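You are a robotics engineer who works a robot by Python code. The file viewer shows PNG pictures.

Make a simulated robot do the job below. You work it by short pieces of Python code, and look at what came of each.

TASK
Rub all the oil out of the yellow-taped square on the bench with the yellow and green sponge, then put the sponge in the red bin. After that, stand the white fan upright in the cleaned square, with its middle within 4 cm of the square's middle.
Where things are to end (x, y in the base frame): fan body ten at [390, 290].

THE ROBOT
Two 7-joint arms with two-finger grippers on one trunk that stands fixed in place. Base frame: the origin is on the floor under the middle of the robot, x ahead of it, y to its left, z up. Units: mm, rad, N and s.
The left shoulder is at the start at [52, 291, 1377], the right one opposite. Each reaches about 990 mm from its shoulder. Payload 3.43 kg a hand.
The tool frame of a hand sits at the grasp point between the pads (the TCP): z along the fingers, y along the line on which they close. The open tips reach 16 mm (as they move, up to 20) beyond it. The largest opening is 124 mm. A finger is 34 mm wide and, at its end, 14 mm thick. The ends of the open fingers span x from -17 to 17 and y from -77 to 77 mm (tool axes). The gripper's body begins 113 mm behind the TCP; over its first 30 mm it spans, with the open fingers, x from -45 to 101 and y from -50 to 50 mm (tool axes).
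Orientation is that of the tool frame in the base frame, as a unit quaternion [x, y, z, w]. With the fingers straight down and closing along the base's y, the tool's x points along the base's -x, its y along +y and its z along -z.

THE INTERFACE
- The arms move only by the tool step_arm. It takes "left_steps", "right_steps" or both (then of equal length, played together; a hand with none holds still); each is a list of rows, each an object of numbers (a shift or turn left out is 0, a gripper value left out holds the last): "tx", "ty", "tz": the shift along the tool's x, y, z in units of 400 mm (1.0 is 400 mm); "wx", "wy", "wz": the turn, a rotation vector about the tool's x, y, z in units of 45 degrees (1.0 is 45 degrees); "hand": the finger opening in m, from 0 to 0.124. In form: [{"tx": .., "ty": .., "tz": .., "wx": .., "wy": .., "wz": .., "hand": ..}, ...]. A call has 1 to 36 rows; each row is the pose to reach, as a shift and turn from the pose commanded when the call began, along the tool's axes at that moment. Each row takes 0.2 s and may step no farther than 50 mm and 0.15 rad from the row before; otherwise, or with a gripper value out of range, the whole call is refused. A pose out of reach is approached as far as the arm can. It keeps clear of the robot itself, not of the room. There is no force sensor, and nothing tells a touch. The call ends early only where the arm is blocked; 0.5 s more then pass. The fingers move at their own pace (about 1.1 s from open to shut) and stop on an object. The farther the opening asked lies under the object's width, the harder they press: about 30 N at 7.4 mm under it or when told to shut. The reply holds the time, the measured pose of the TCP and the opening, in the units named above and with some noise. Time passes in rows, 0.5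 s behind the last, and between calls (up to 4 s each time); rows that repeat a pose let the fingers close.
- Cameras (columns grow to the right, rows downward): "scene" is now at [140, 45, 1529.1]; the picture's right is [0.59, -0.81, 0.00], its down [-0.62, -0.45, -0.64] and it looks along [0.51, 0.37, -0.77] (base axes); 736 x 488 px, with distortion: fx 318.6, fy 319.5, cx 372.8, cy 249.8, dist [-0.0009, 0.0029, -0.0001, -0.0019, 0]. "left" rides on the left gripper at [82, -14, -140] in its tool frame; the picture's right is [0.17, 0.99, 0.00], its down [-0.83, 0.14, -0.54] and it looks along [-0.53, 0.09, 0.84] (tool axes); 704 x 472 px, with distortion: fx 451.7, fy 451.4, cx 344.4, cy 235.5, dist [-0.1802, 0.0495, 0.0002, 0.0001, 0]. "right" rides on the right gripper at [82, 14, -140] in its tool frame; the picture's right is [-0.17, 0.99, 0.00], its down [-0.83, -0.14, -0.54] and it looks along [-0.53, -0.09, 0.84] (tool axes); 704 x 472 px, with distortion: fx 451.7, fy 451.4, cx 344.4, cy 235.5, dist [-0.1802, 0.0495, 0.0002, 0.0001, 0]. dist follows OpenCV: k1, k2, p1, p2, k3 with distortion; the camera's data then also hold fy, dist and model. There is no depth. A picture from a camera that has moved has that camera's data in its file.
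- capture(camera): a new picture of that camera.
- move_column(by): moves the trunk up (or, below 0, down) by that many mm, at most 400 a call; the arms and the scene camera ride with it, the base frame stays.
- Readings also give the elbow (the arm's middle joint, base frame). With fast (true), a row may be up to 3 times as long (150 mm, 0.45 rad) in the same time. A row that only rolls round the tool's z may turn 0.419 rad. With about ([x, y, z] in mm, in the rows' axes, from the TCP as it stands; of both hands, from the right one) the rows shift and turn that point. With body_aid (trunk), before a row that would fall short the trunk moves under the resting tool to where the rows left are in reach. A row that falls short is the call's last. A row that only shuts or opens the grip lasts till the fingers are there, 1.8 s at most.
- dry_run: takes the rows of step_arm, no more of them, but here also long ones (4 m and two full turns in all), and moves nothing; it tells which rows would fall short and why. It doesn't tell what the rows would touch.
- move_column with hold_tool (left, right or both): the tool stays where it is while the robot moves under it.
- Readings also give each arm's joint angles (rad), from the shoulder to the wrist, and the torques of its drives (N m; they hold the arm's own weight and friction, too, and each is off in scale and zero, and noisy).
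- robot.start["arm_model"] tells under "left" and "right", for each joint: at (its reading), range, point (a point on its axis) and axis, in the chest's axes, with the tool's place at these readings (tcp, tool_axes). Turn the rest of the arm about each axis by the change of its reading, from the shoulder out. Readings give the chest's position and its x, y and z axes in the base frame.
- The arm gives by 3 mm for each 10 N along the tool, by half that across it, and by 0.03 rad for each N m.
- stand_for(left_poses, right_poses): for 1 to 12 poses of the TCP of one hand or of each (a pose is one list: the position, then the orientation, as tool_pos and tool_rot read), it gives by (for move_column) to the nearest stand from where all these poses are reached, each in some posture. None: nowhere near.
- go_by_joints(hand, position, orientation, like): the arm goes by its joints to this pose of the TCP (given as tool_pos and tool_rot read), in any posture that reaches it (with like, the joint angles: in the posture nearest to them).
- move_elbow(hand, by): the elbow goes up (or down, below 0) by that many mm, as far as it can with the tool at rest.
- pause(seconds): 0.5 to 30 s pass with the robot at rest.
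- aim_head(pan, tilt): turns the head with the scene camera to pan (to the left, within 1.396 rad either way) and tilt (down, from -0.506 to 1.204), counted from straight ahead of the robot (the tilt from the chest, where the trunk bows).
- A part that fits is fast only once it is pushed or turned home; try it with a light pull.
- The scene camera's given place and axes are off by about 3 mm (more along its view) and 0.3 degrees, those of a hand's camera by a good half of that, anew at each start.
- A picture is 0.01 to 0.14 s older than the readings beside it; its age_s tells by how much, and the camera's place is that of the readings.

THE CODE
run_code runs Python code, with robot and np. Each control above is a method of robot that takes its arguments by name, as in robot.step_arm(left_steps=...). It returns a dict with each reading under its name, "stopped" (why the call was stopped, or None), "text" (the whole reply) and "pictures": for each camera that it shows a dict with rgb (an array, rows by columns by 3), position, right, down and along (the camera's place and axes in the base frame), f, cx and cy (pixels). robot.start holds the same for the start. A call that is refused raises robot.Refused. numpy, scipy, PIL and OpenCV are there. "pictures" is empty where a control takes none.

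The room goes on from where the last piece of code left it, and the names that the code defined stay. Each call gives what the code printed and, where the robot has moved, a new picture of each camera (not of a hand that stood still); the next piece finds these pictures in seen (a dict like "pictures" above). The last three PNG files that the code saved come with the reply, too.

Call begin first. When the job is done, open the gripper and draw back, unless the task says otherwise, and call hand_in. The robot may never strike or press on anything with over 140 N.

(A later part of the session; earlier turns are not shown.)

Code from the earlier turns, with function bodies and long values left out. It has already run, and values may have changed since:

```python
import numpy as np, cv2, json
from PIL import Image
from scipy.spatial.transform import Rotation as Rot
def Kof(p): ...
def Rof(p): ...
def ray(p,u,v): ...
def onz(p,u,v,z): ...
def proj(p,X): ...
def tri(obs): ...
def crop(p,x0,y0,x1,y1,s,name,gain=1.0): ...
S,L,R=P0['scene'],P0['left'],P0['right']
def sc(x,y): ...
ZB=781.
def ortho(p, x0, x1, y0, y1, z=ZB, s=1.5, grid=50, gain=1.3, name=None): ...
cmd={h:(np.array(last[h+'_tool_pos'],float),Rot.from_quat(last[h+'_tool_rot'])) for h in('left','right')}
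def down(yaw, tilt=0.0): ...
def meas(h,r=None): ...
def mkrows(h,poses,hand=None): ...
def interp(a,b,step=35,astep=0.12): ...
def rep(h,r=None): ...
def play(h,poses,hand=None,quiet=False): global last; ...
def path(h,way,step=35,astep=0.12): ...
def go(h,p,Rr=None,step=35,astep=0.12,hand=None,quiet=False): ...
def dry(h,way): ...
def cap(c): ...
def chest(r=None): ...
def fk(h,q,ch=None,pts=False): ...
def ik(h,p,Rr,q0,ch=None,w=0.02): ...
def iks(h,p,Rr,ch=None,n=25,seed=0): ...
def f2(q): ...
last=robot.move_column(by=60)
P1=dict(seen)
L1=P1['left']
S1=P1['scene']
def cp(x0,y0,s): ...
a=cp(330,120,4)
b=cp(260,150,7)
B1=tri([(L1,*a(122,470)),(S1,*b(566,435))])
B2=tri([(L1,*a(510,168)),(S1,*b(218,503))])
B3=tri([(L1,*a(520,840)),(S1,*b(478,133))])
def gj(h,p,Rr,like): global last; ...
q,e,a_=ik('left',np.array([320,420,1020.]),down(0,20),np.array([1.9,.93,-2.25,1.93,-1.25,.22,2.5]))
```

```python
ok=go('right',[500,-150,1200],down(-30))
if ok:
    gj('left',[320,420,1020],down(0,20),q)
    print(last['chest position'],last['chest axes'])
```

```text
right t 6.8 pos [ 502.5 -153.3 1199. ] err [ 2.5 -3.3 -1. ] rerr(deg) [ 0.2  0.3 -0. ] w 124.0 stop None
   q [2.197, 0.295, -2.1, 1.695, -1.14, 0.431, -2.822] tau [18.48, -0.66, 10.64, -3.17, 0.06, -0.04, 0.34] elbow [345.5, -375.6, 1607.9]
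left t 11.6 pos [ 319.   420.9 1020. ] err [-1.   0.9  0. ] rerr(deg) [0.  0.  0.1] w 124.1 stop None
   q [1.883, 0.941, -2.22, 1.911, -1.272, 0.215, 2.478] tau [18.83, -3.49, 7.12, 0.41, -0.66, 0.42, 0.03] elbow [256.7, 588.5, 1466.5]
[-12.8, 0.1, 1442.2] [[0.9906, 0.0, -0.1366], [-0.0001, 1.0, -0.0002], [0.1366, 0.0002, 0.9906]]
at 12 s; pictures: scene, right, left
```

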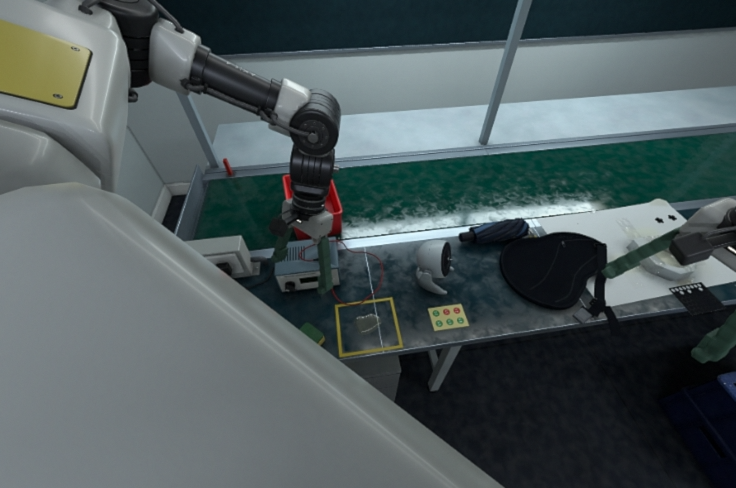

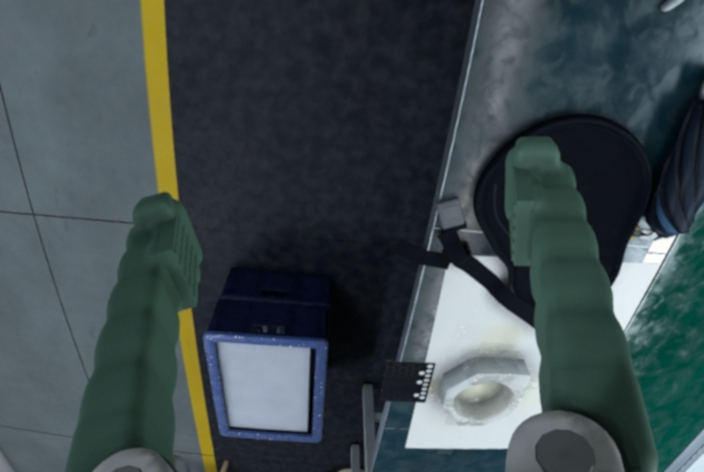

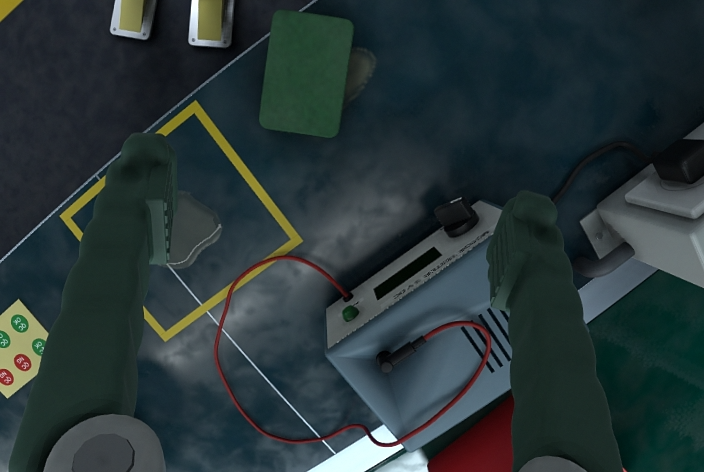

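```python
P3=dict(seen);L3=P3['left']
crop(L3,230,0,410,160,6,'a.png',1.6)
ortho(L3,150,520,170,500,z=ZB,s=3,name='b.png',gain=1.6)
crop(S,255,315,315,375,14,'c.png',1.6)
```

```text
at 12 s; pictures: a.png, b.png, c.png
```

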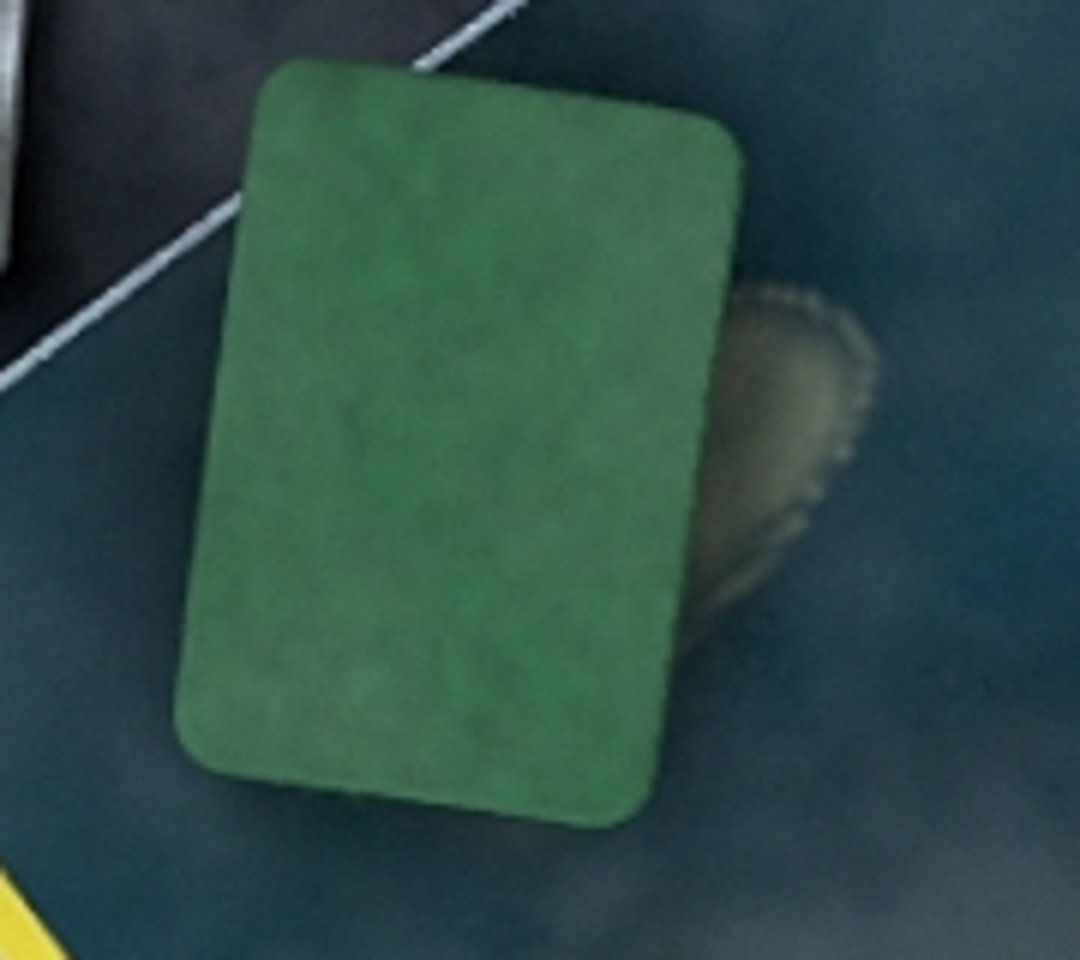

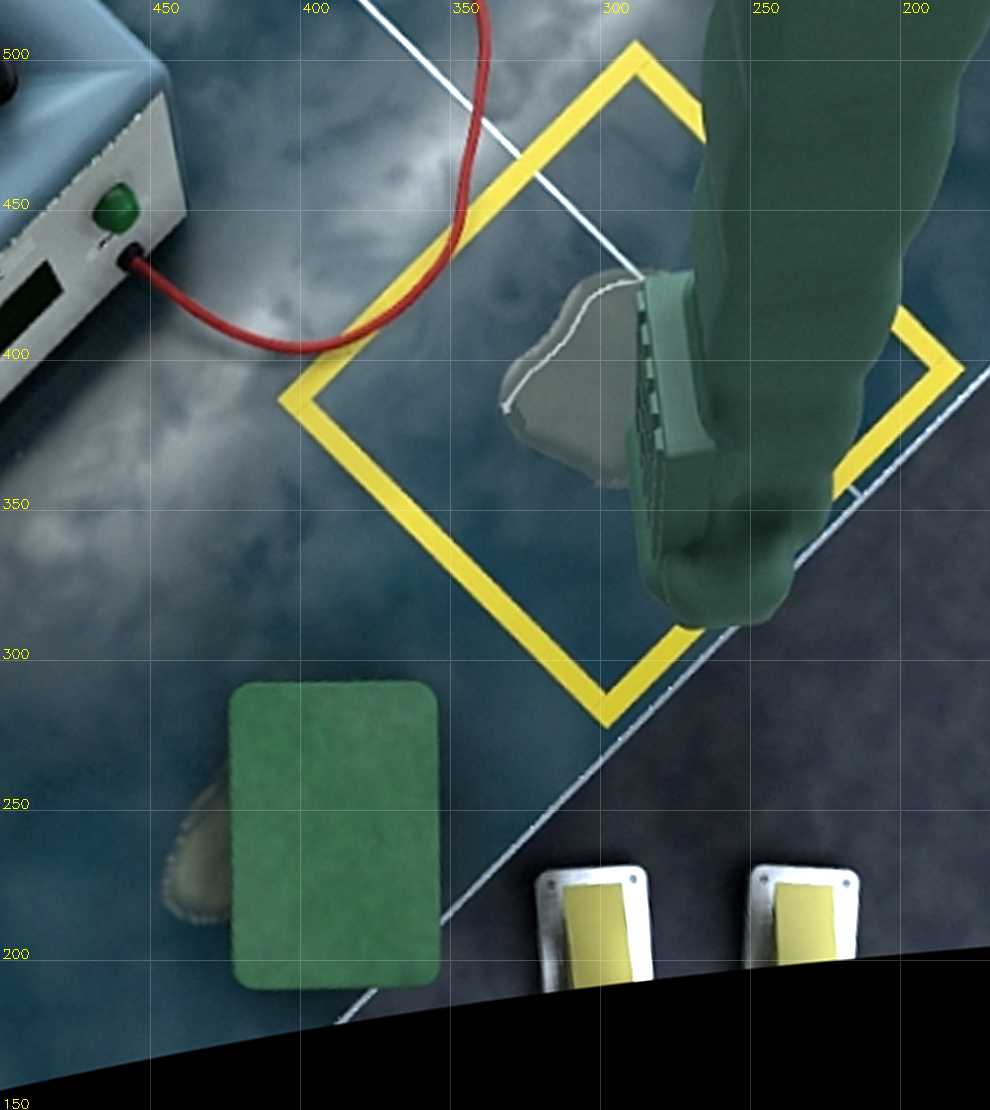

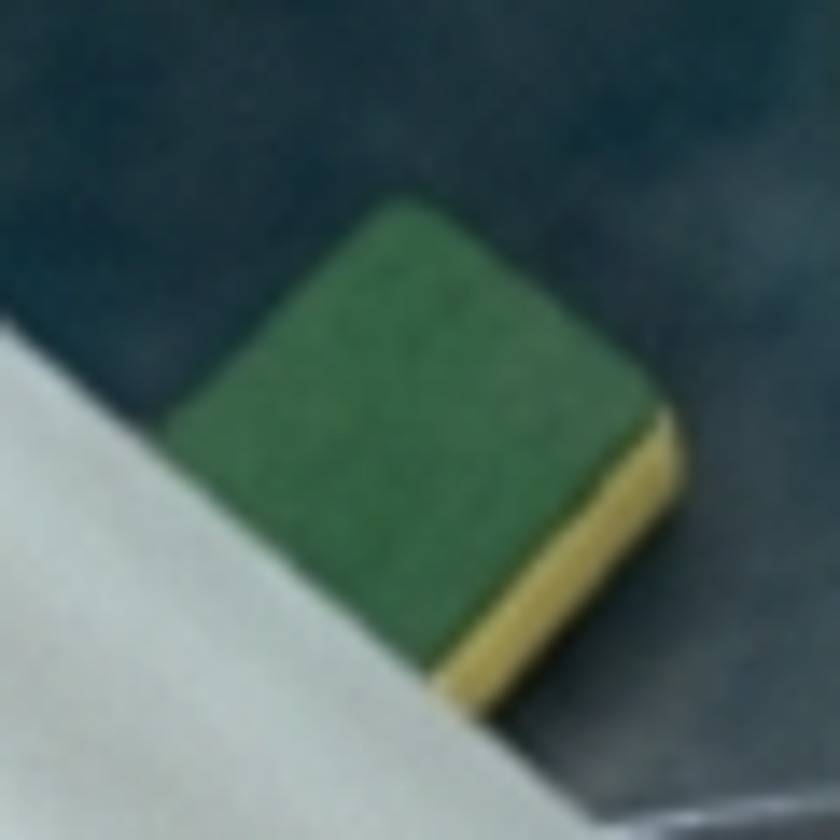

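```python
a=cp(230,0,6)
for z in (811,816,820):
    print(z,[onz(L3,*a(*uv),z) for uv in ((215,420),(703,470),(500,82),(415,800))])
r=dry('left',[([280,400,960],down(0,10)),([245,391,900],down(0)),([245,391,809],down(0))])
if 'every row' in r['text']:
    play('left',path('left',[([280,400,960],down(0,10)),([245,391,900],down(0))]))
```

```text
811 [array([247.2, 358.1, 811. ]), array([243.6, 422.4, 811. ]), array([198. , 388.1, 811. ]), array([292.5, 391.5, 811. ])]
816 [array([247.8, 358.8, 816. ]), array([244.2, 422.2, 816. ]), array([199.3, 388.4, 816. ]), array([292.5, 391.7, 816. ])]
820 [array([248.3, 359.3, 820. ]), array([244.7, 422. , 820. ]), array([200.3, 388.6, 820. ]), array([292.4, 391.9, 820. ])]
every row is in reach
left t 13.2 pos [244.  391.2 899.3] err [-1.   0.2 -0.7] rerr(deg) [ 0.   0.  -0.1] w 124.1 stop None
   q [1.454, 1.107, -2.166, 2.185, -0.908, -0.534, 2.496] tau [12.98, 2.05, 5.9, 4.46, 0.09, -0.11, 0.01] elbow [191.7, 621.0, 1375.5]
at 13 s; pictures: scene, left
```

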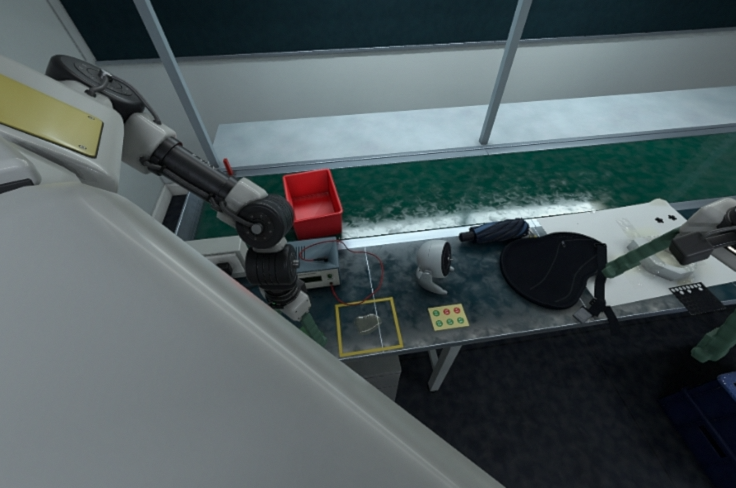

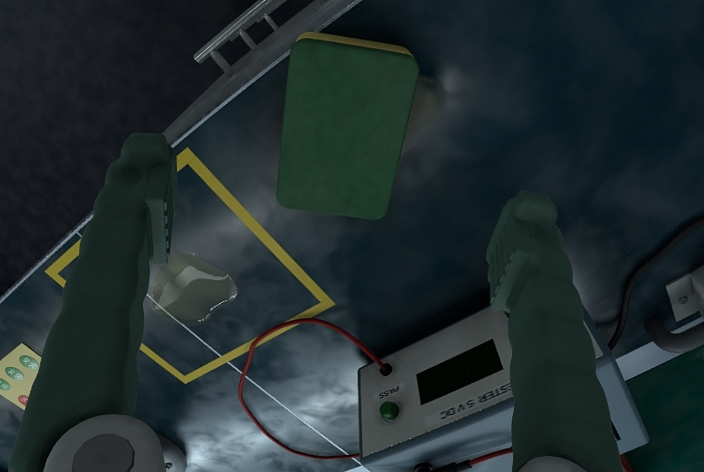

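```python
P4=dict(seen);L4=P4['left']
A=ortho(L3,180,320,330,460,z=816,s=5,gain=1.7,grid=10);B=ortho(L4,180,320,330,460,z=816,s=5,gain=1.9,grid=10)
Image.fromarray(np.hstack([A,B])).save('a.png')
A=ortho(L3,260,530,160,430,z=781,s=2.6,gain=1.7,grid=25);B=ortho(L4,260,530,160,430,z=781,s=2.6,gain=1.9,grid=25)
Image.fromarray(np.hstack([A,B])).save('b.png')
for c in (((197,100),(187,147)),((303,241),(335,304)),((165,342),(184,383)),((59,216),(44,272))):
    print(tri([(L3,*c[0]),(L4,*c[1])]))
```

```text
(array([277.2, 297.2, 780. ]), [1.6, 1.6])
(array([387.5, 407. , 780.2]), [0.7, 0.7])
(array([508.1, 286.5, 779.5]), [1.4, 1.4])
(array([397.1, 177.6, 781.6]), [1.1, 1.1])
at 13 s; pictures: a.png, b.png
```

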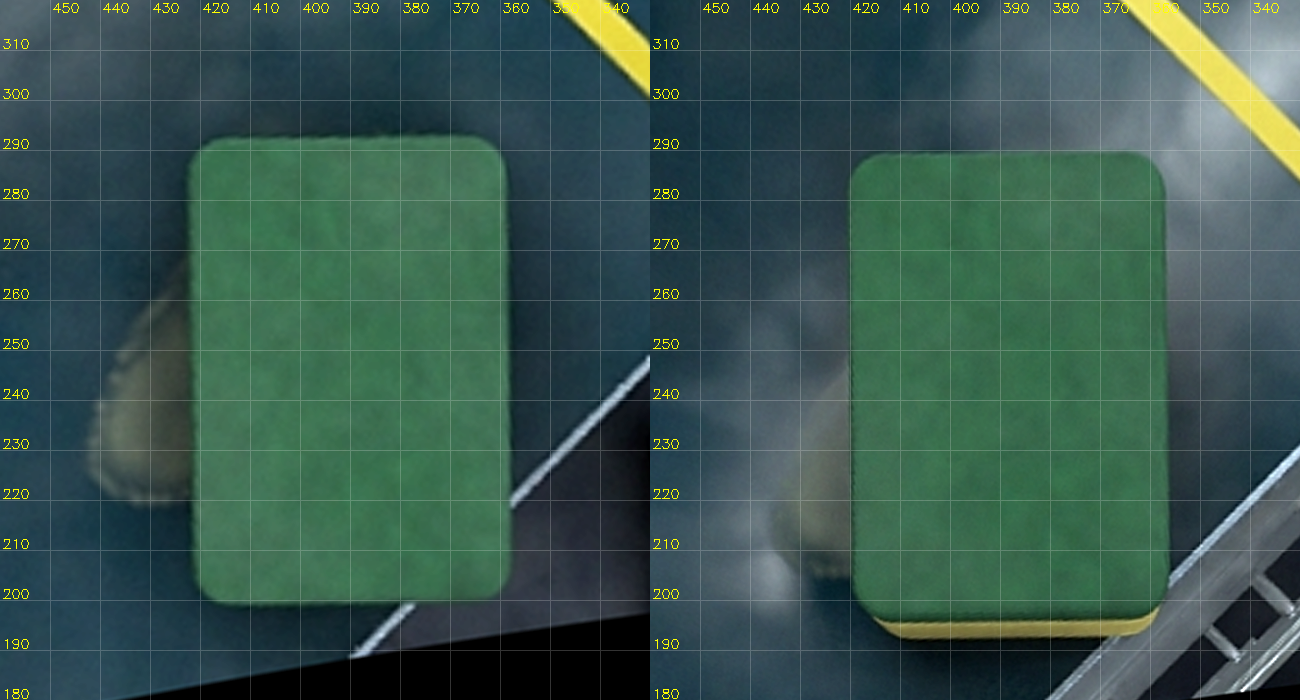

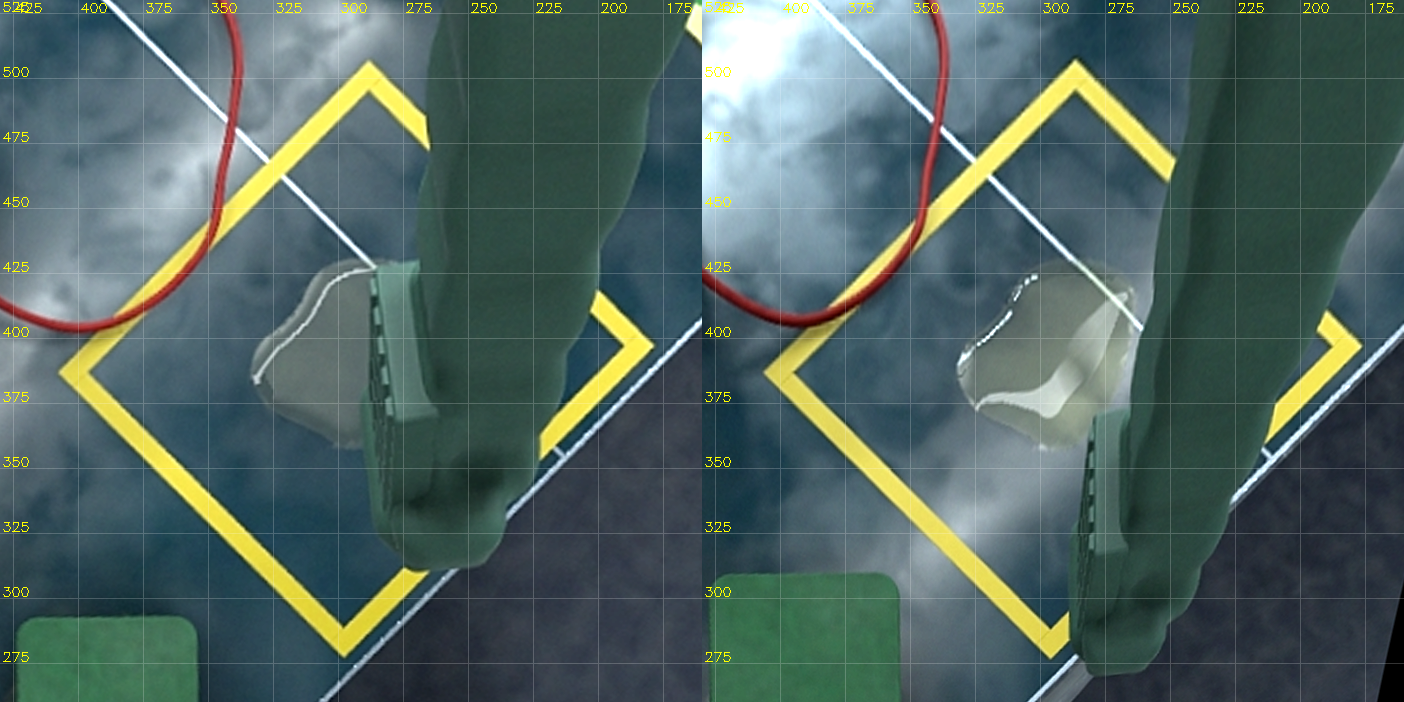

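```python
ZB=780.
def grip(h,w,n=1):
    global last
    last=robot.step_arm(**{h+'_steps':[{'hand':float(w)}]*n});rep(h)
go('left',[245.8,389.7,840],down(0.4),step=25,hand=0.095)
go('left',[245.8,389.7,807.5],step=10)
Pg=cap('left');Image.fromarray(Pg['rgb']).save('a.png')
grip('left',0.055,6)
```

```text
left t 14.2 pos [246.3 389.2 840.2] err [ 0.5 -0.5  0.2] rerr(deg) [ 0.1  0.1 -0.1] w 94.9 stop None
   q [1.312, 1.031, -2.159, 2.026, -0.763, -0.548, 2.4] tau [13.9, 4.99, 4.86, 4.36, 0.08, -0.12, -0.06] elbow [204.1, 607.4, 1341.3]
left t 15.2 pos [245.8 390.7 806.8] err [ 0.   1.  -0.7] rerr(deg) [ 0.1  0.1 -0.1] w 94.9 stop None
   q [1.239, 0.991, -2.154, 1.932, -0.684, -0.539, 2.339] tau [14.37, 5.91, 5.02, 4.82, 0.07, -0.02, -0.04] elbow [208.9, 599.5, 1321.2]
left t 17.0 pos [247.2 390.  807.8] err [1.4 0.3 0.3] rerr(deg) [ 0.1  0.1 -0.1] w 56.0 stop None
   q [1.239, 0.993, -2.154, 1.934, -0.682, -0.541, 2.34] tau [13.59, 5.83, 4.8, 4.41, -0.06, 0.02, 0.02] elbow [208.0, 597.6, 1317.3]
at 17 s; pictures: scene, left, a.png
```

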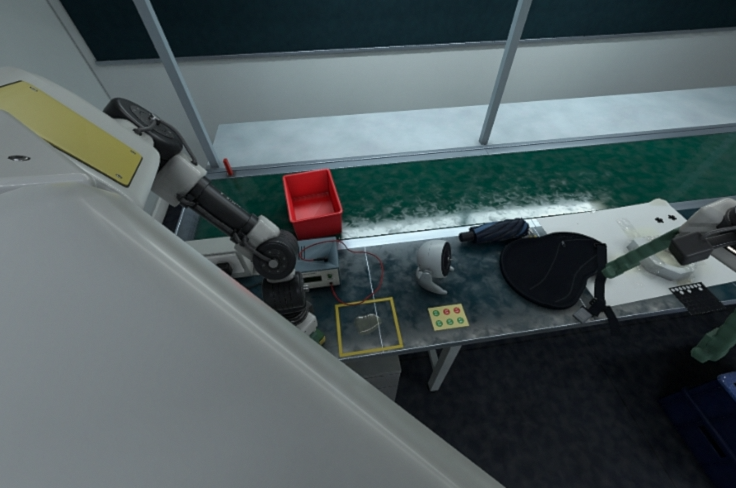

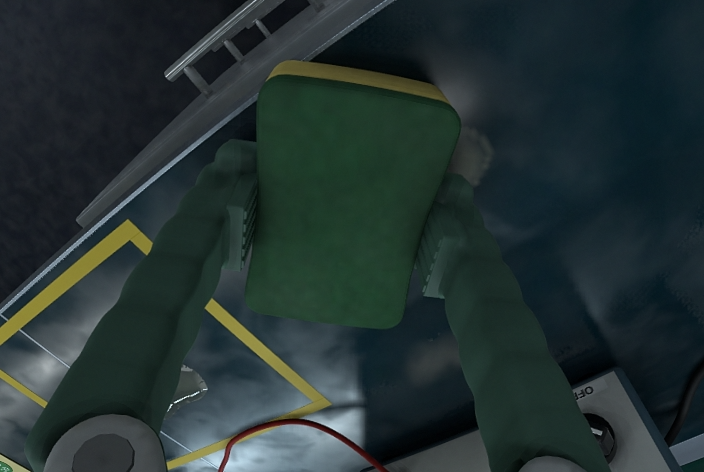

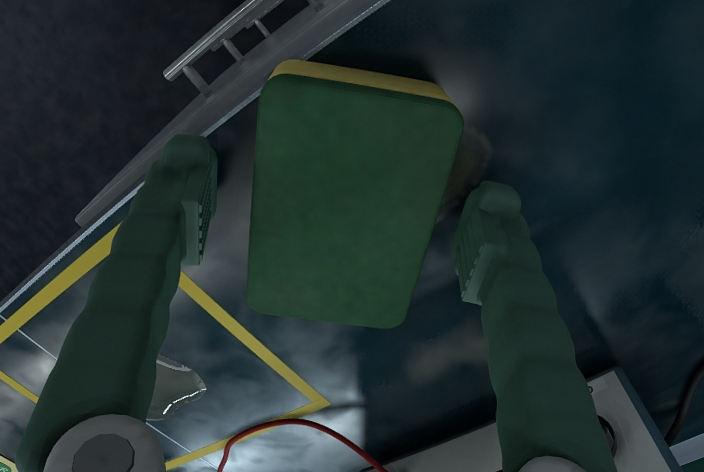

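```python
grip('left',0.044,5)
Pg2=cap('left');Image.fromarray(Pg2['rgb']).save('a.png')
go('left',[245.8,389.7,840],step=12)
```

```text
left t 18.6 pos [247.4 390.3 808.2] err [1.6 0.6 0.7] rerr(deg) [ 0.1  0.1 -0.1] w 44.6 stop None
   q [1.239, 0.993, -2.154, 1.936, -0.684, -0.541, 2.34] tau [13.63, 5.51, 4.96, 4.35, -0.02, -0.05, 0.03] elbow [205.2, 601.4, 1321.2]
left t 19.6 pos [246.3 389.7 840. ] err [0.5 0.  0. ] rerr(deg) [-0.  -0.   0.1] w 45.6 stop None
   q [1.309, 1.035, -2.154, 2.025, -0.763, -0.546, 2.395] tau [13.75, 4.13, 5.09, 3.78, -0.17, 0.0, 0.05] elbow [202.3, 606.1, 1342.9]
at 20 s; pictures: scene, left, a.png
```

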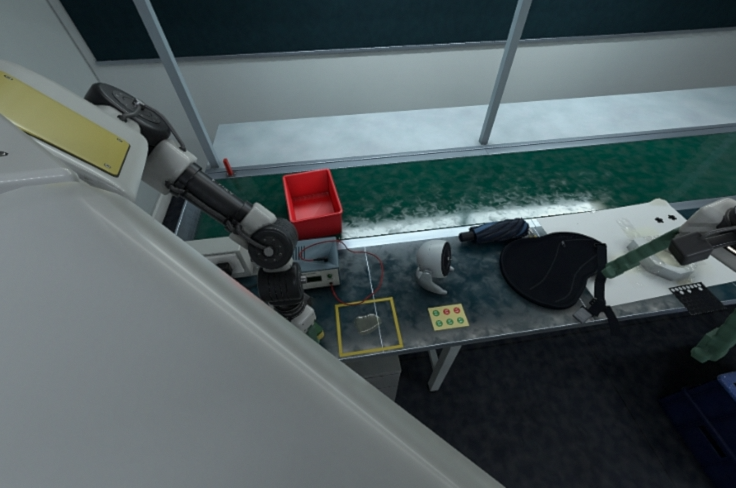

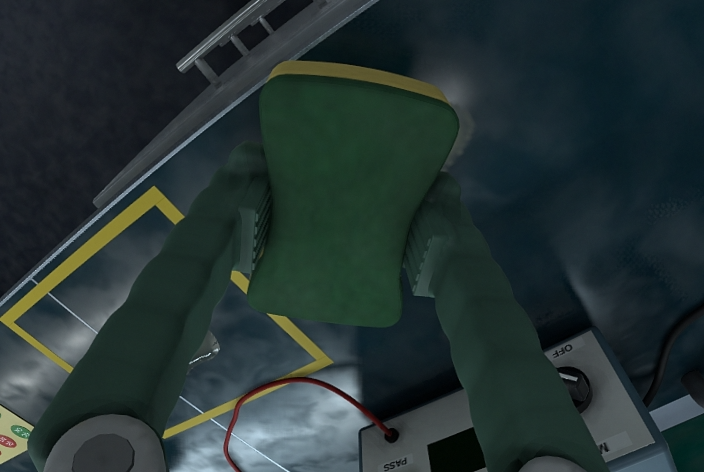

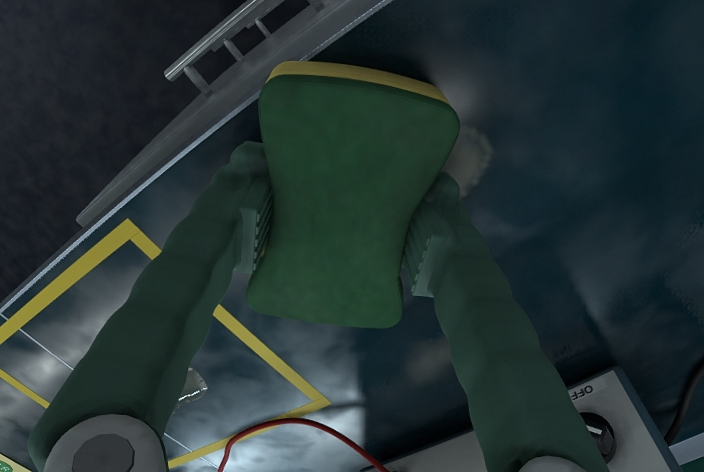

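```python
grip('left',0.038,4)
C=np.array([392.5,292,0]);U=np.array([1,1,0])/2**.5;V=np.array([1,-1,0])/2**.5
def uv(u,v,z): return C+U*u+V*v+np.array([0,0,z])
for yaw in (45,-45):
    print(yaw)
    dry('left',[([246,390,870],down(0)),(uv(0,-50,870),down(yaw)),(uv(0,-50,802),down(yaw)),(uv(0,60,802),down(yaw)),(uv(0,-60,802),down(yaw))])
    q=np.array(last['left_joint angles'])
    for p in (uv(0,-60,802),uv(0,60,802)):
        q,e,a_=ik('left',p,down(yaw),q);print(f2(q),round(e,1))
```

```text
left t 21.2 pos [246.5 389.8 839.7] err [ 0.7  0.1 -0.3] rerr(deg) [ 0.1  0.  -0.1] w 39.8 stop None
   q [1.309, 1.033, -2.154, 2.023, -0.763, -0.546, 2.395] tau [13.52, 4.42, 4.96, 4.25, -0.04, -0.03, 0.04] elbow [204.0, 607.9, 1340.9]
45
left hand would fall short: row 2 (row 2: joint 5, 7 at its end (1 is at the shoulder); short by 21.0 mm and 0.122 rad; another posture of the arm reaches the last pose; with body_aid the robot looks for a place from which the rows are in reach)
[0.83 0.81 -1.34 1.65 -1.14 -0.59 2.99] 0.1
[0.95 0.53 -1.32 1.35 -1.23 -0.58 2.99] 0.0
-45
every row is in reach
[1.38 0.71 -2.23 1.71 -0.73 -0.35 1.72] 0.0
[1.39 0.44 -2.14 1.44 -0.83 -0.20 1.79] 0.0
at 21 s; pictures: scene, left
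```

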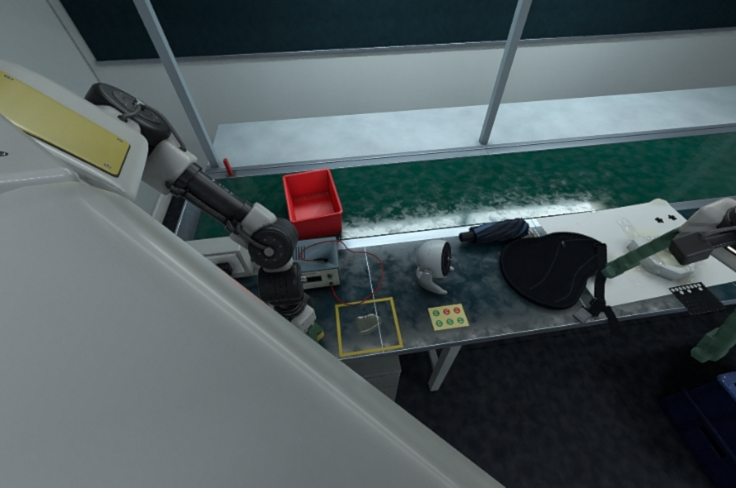

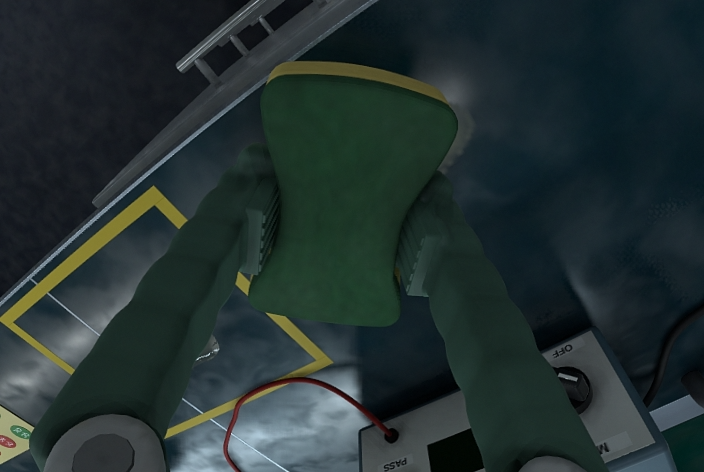

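```python
RW=down(-45)
play('left',path('left',[([246,390,865],down(0)),(uv(0,-60,865),RW),(uv(0,-60,820),RW)],step=25))
S5=cap('scene');crop(S5,290,250,450,380,7,'a.png',1.4)
```

```text
left t 23.9 pos [349.9 335.6 820. ] err [-0.2  1.2  0. ] rerr(deg) [ 0.1  0.1 -0.2] w 39.8 stop None
   q [1.389, 0.749, -2.166, 1.759, -0.798, -0.367, 1.721] tau [19.32, 2.71, 5.85, 2.77, 0.09, -0.14, 0.05] elbow [286.8, 537.2, 1331.8]
at 24 s; pictures: scene, left, a.png
```

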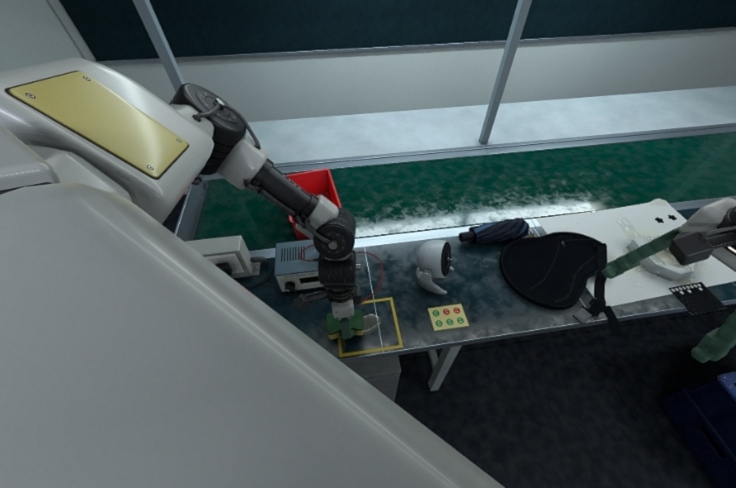

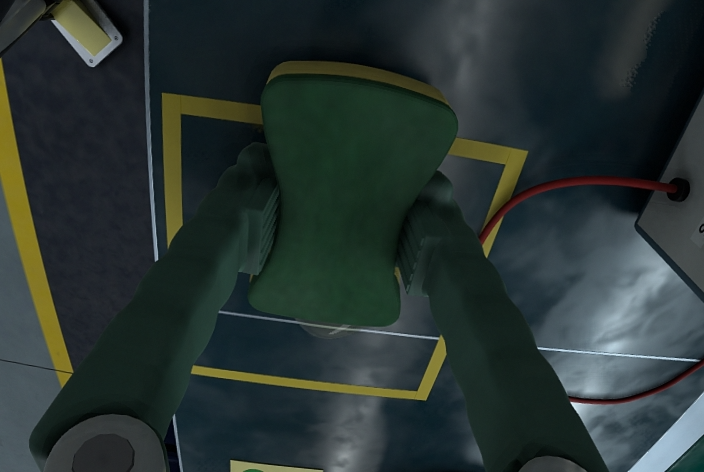

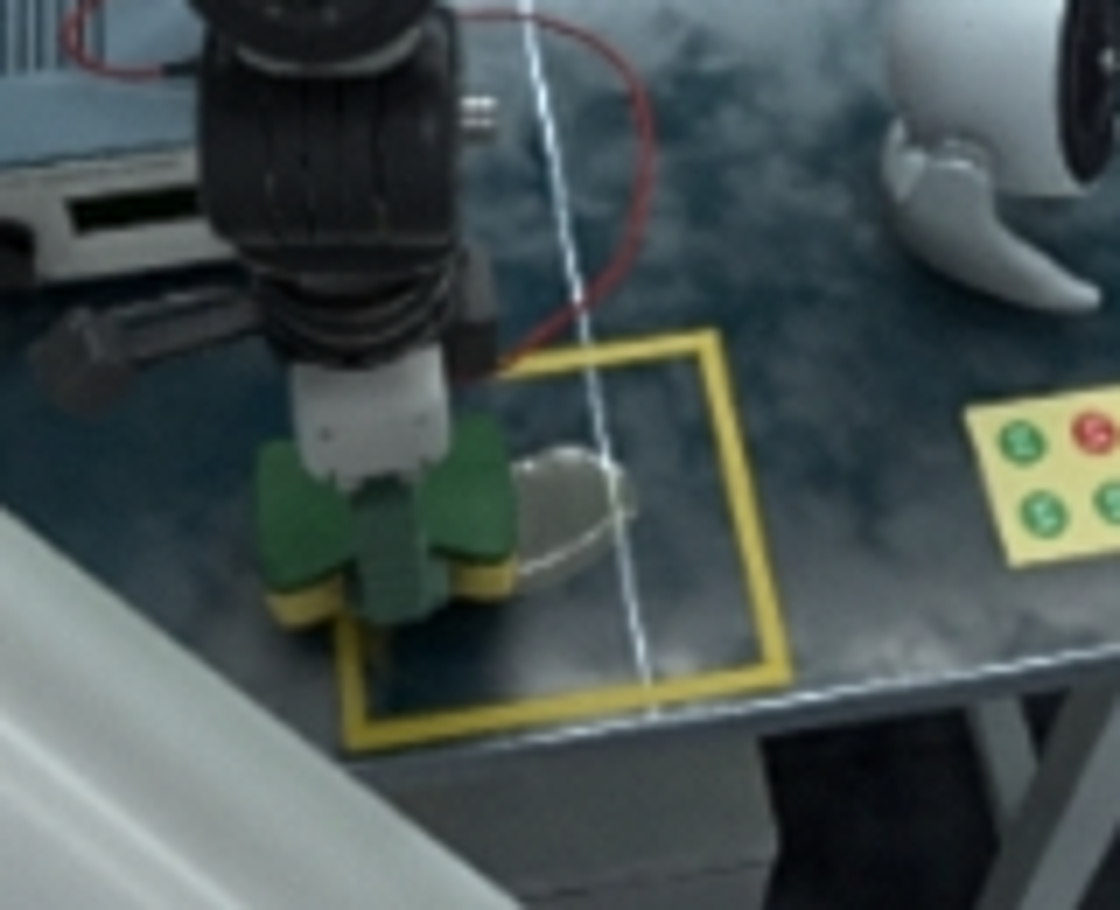

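```python
def jac(h,q):
    p0,T0=fk(h,q);J=np.zeros((6,7))
    for i in range(7):
        d=np.array(q,float);d[i]+=1e-4;p,T=fk(h,d);J[:3,i]=(p-p0)/1e-4/1000;J[3:,i]=Rot.from_matrix(T@T0.T).as_rotvec()/1e-4
    return J
def avg(h,n=4):
    rs=[robot.capture(camera=h) for _ in range(n)]
    if h+'_joint torques' not in rs[0]: rs=[robot.pause(seconds=0.5) for _ in range(n)]
    return np.mean([r[h+'_joint torques'] for r in rs],0),np.mean([r[h+'_tool_pos'] for r in rs],0),np.mean([r[h+'_joint angles'] for r in rs],0)
def force(h,q,dt):
    J=jac(h,q);return -np.linalg.lstsq(J[:3].T,dt,rcond=None)[0]
go('left',uv(0,-60,812),step=5,quiet=True);t0,p0,q0=avg('left');print(p0,f2(t0))
for z in (808,805,803):
    go('left',uv(0,-60,z),step=3,quiet=True);t,p,q=avg('left');print(z,p,f2(t-t0),'F',force('left',q,t-t0))
```

```text
[350.1 334.6 812.2] [19.16 2.52 6.26 2.69 -0.06 -0.04 0.00]
808 [350.  333.5 808.8] [-0.12 -0.12 -0.11 -0.17 0.04 0.01 0.01] F [-0.2  0.1  0.9]
805 [350.  335.1 804.9] [-0.93 -0.15 -0.38 -0.39 0.07 0.01 0.01] F [-0.3  0.2  3.3]
803 [349.8 333.9 805. ] [-1.58 0.11 -1.10 -0.35 -0.07 0.00 0.02] F [ 0.3 -0.3  4. ]
at 34 s; pictures: scene, left
```

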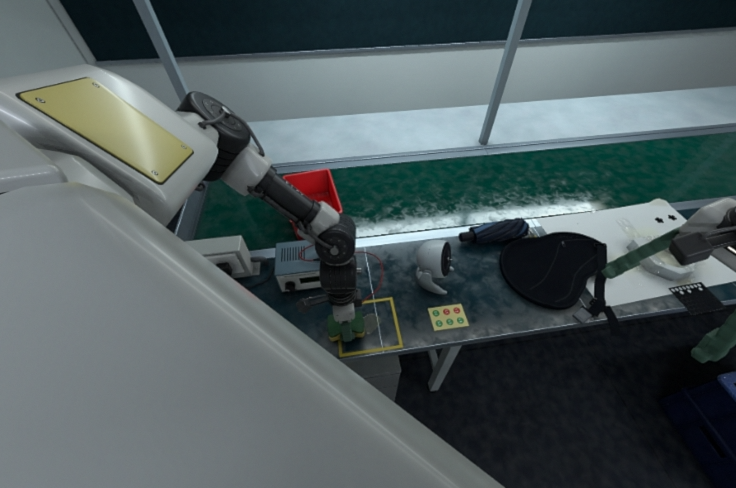

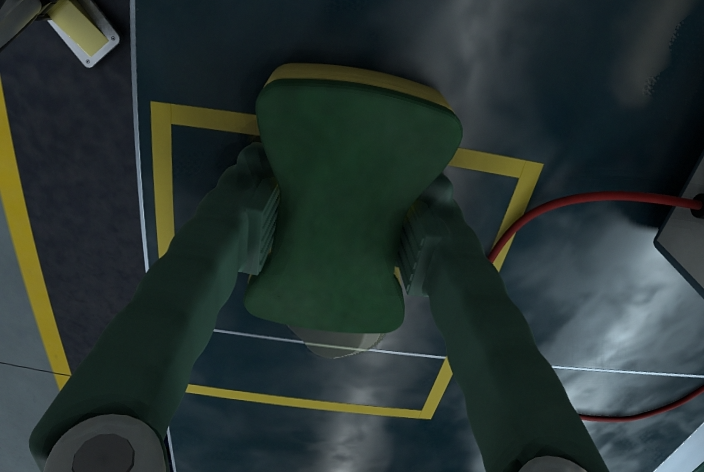

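```python
ZW=802
play('left',path('left',[(uv(0,-60,ZW),RW),(uv(0,45,ZW),RW)],step=15))
Image.fromarray(cap('left')['rgb']).save('b.png')
play('left',path('left',[(uv(0,-60,ZW),RW)],step=15))
S5=cap('scene');crop(S5,290,250,450,380,7,'a.png',1.4)
```

```text
left t 36.3 pos [422.6 262.2 802.8] err [-1.7  2.   0.8] rerr(deg) [ 0.6  0.1 -0. ] w 39.8 stop None
   q [1.361, 0.497, -2.089, 1.478, -0.871, -0.244, 1.761] tau [22.81, -0.78, 8.71, 1.42, 1.93, -0.32, 0.07] elbow [334.2, 450.8, 1305.5]
left t 38.2 pos [352.6 332.9 803.7] err [ 2.5 -1.5  1.7] rerr(deg) [-0.2 -0.3 -0. ] w 39.8 stop None
   q [1.36, 0.73, -2.166, 1.714, -0.766, -0.365, 1.698] tau [15.74, 3.71, 3.38, 1.79, -1.39, 0.17, 0.04] elbow [290.5, 527.0, 1319.5]
at 38 s; pictures: scene, b.png, a.png
```

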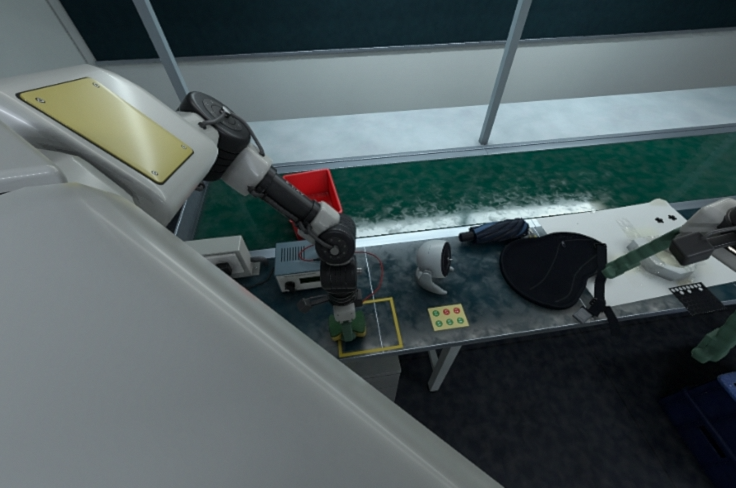

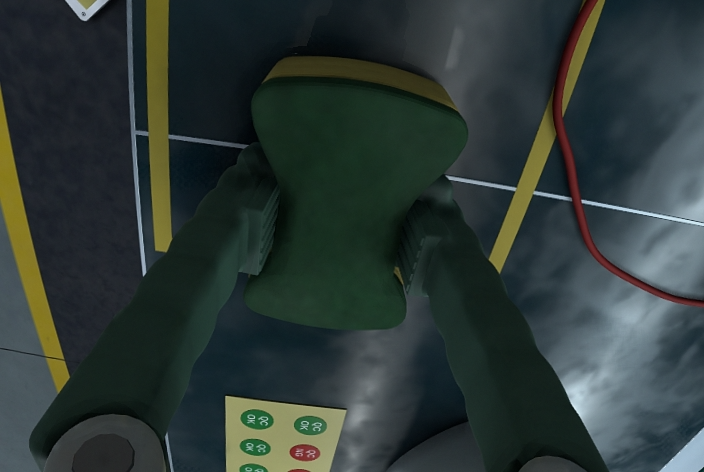

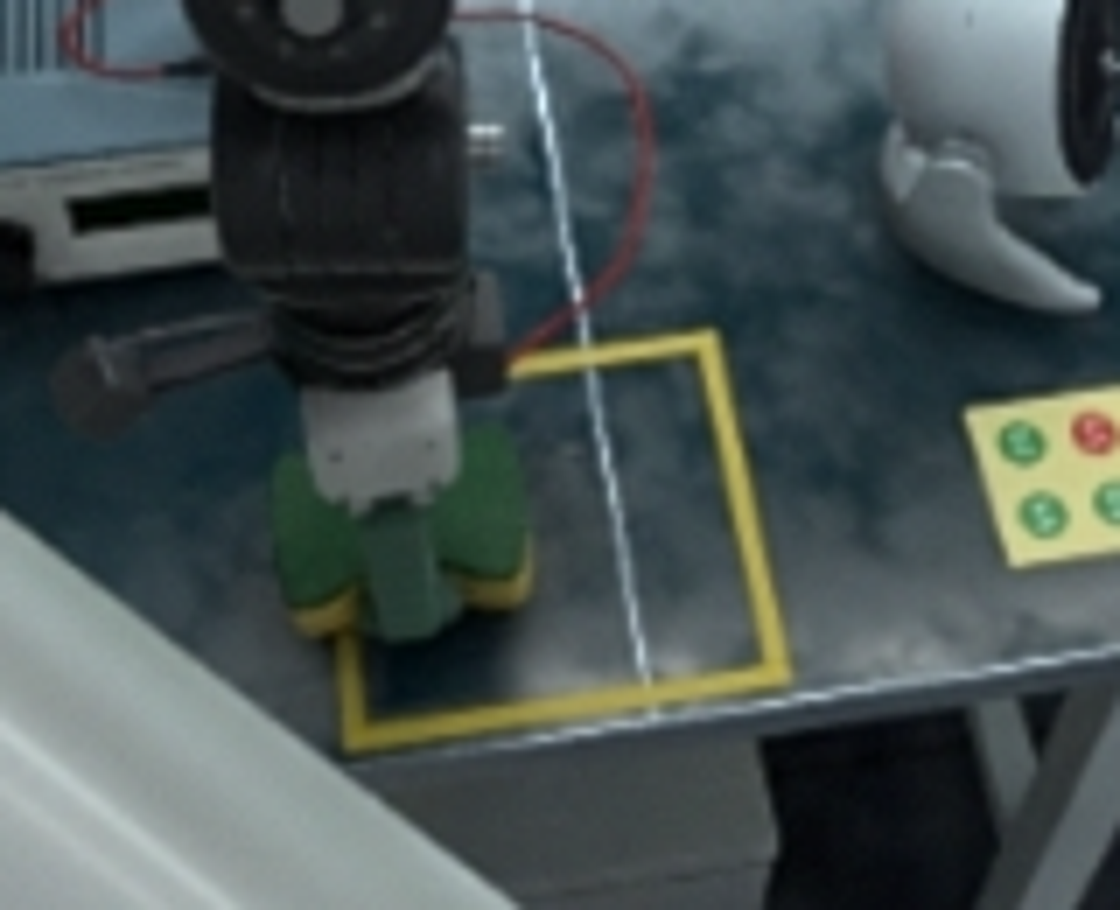

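```python
way=[]
for u in (20,20,10,0,-10,-20,-20,0):
    way+=[(uv(u,-55,ZW),RW),(uv(u,55,ZW),RW),(uv(u,-55,ZW),RW)]
ps=path('left',way,step=20)
print(len(ps))
play('left',ps)
go('left',uv(0,-55,830),step=10)
go('left',uv(0,-150,860),step=25)
S5=cap('scene');crop(S5,290,250,450,380,7,'a.png',1.4)
L5=cap('left');ortho(L5,260,530,160,430,z=ZB,s=3.5,gain=2,grid=0,name='b.png')
```

```text
105
left t 60.4 pos [355.7 328.2 802.4] err [ 2.1 -2.7  0.4] rerr(deg) [-0.  -0.4 -0. ] w 39.8 stop None
   q [1.353, 0.719, -2.155, 1.702, -0.771, -0.363, 1.7] tau [15.28, 4.04, 3.05, 2.01, -1.67, 0.28, 0.03] elbow [289.9, 522.0, 1318.4]
left t 61.5 pos [353.1 330.6 830. ] err [-0.5 -0.3  0. ] rerr(deg) [ 0.1 -0.  -0. ] w 39.8 stop None
   q [1.41, 0.747, -2.155, 1.78, -0.827, -0.365, 1.744] tau [18.54, 1.7, 6.63, 2.43, -0.06, 0.05, -0.04] elbow [292.3, 535.3, 1338.1]
left t 62.8 pos [286.1 398.  860.1] err [-0.3 -0.1  0.1] rerr(deg) [ 0.1 -0.  -0. ] w 39.8 stop None
   q [1.4, 1.025, -2.142, 1.99, -0.833, -0.457, 1.62] tau [15.66, 3.18, 6.26, 3.46, -0.11, -0.03, 0.1] elbow [216.8, 606.7, 1358.7]
at 63 s; pictures: scene, left, a.png, b.png
```

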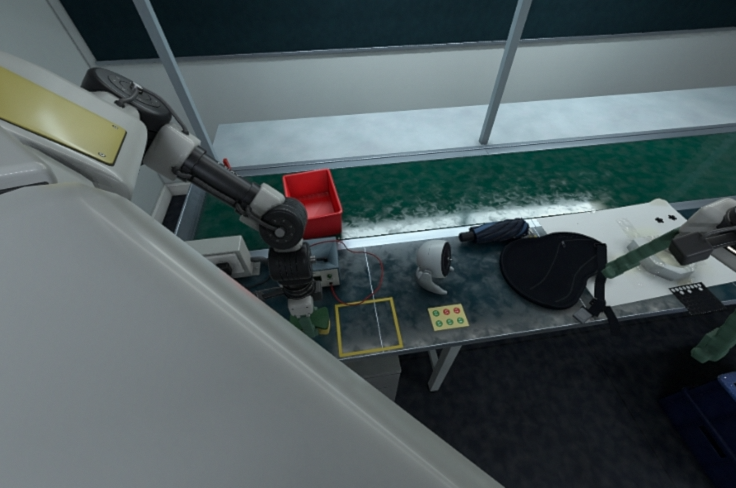

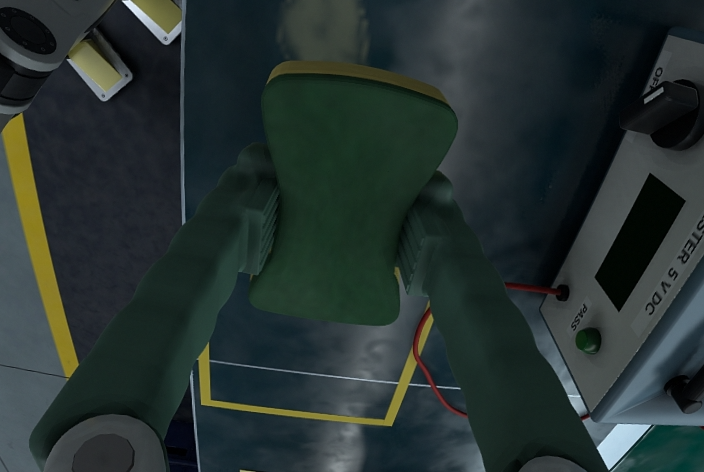

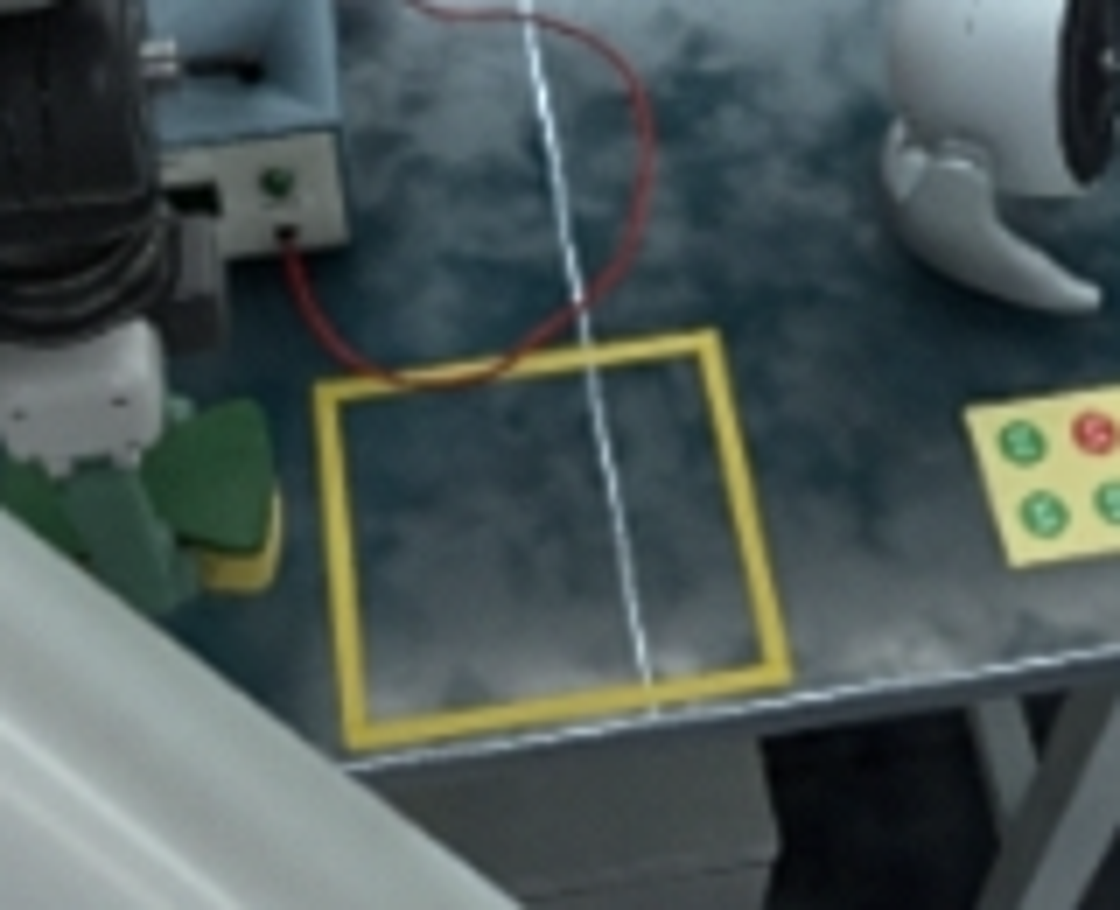

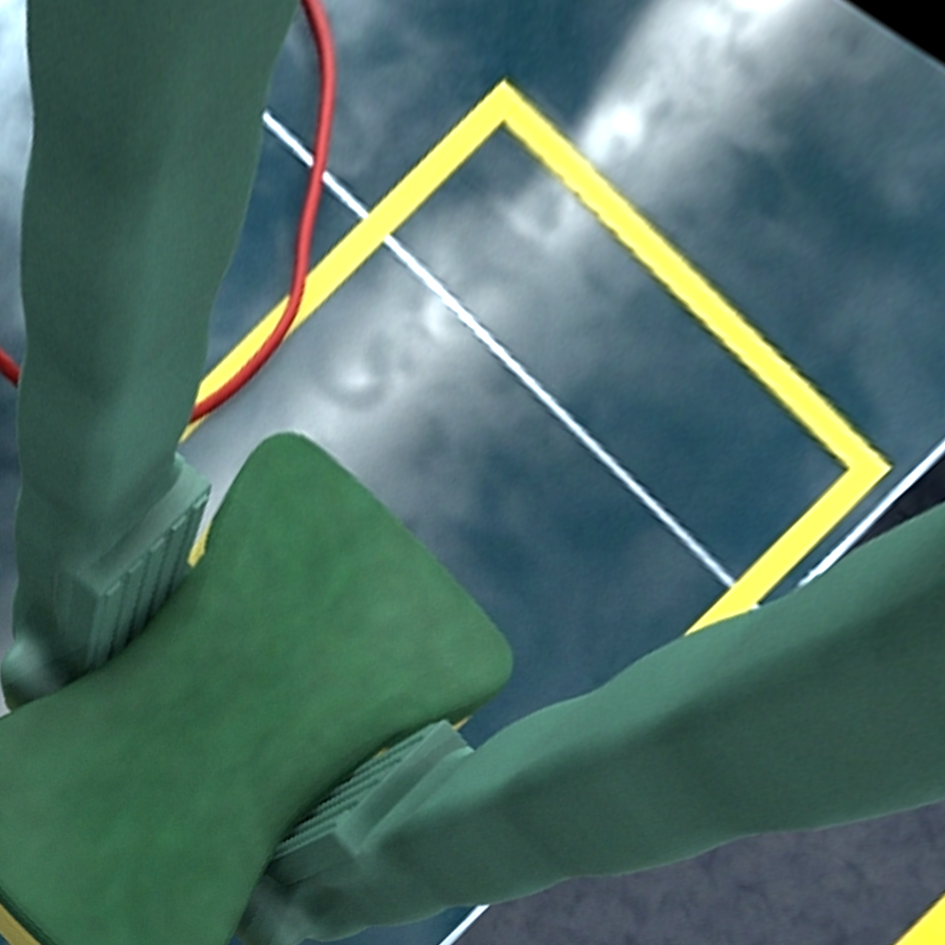

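```python
def capavg(c,n=5):
    ps=[cap(c) for _ in range(n)];p=dict(ps[-1]);p['rgb']=np.mean([x['rgb'] for x in ps],0).astype(np.uint8)
    for k in('position','right','down','along'):p[k]=np.mean([x[k] for x in ps],0)
    return p
S6=capavg('scene',6)
A=ortho(P3['scene'],260,530,160,430,z=ZB,s=2,gain=1,grid=0).astype(np.float32);B=ortho(S6,260,530,160,430,z=ZB,s=2,gain=1,grid=0).astype(np.float32)
ga,gb=A.mean(2),B.mean(2)
wm=np.eye(2,3,dtype=np.float32);_,wm=cv2.findTransformECC(ga,gb,wm,cv2.MOTION_TRANSLATION);print(wm)
B=cv2.warpAffine(B,wm,B.shape[1::-1],flags=cv2.INTER_LINEAR+cv2.WARP_INVERSE_MAP)
k=np.median(A/(B+1e-3));D=np.clip(128+(B*k-A)*6,0,255)
Image.fromarray(np.hstack([np.clip(A*2,0,255),np.clip(B*2*k,0,255),D]).astype(np.uint8)).save('a.png')
go('left',uv(0,60,900),RW,step=30)
L6=capavg('left',4);ortho(L6,260,530,160,430,z=ZB,s=3.5,gain=2.2,grid=0,name='b.png')
```

```text
[[ 1.   0.   0. ]
 [ 0.   1.  -0.1]]
left t 65.0 pos [434.3 249.6 900.7] err [-0.6  0.   0.7] rerr(deg) [ 0.1 -0.  -0. ] w 39.8 stop None
   q [1.504, 0.56, -1.984, 1.682, -1.07, -0.227, 1.887] tau [22.83, 0.57, 7.96, 1.81, 0.1, -0.12, -0.04] elbow [340.5, 471.5, 1358.4]
at 65 s; pictures: scene, left, a.png, b.png
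```

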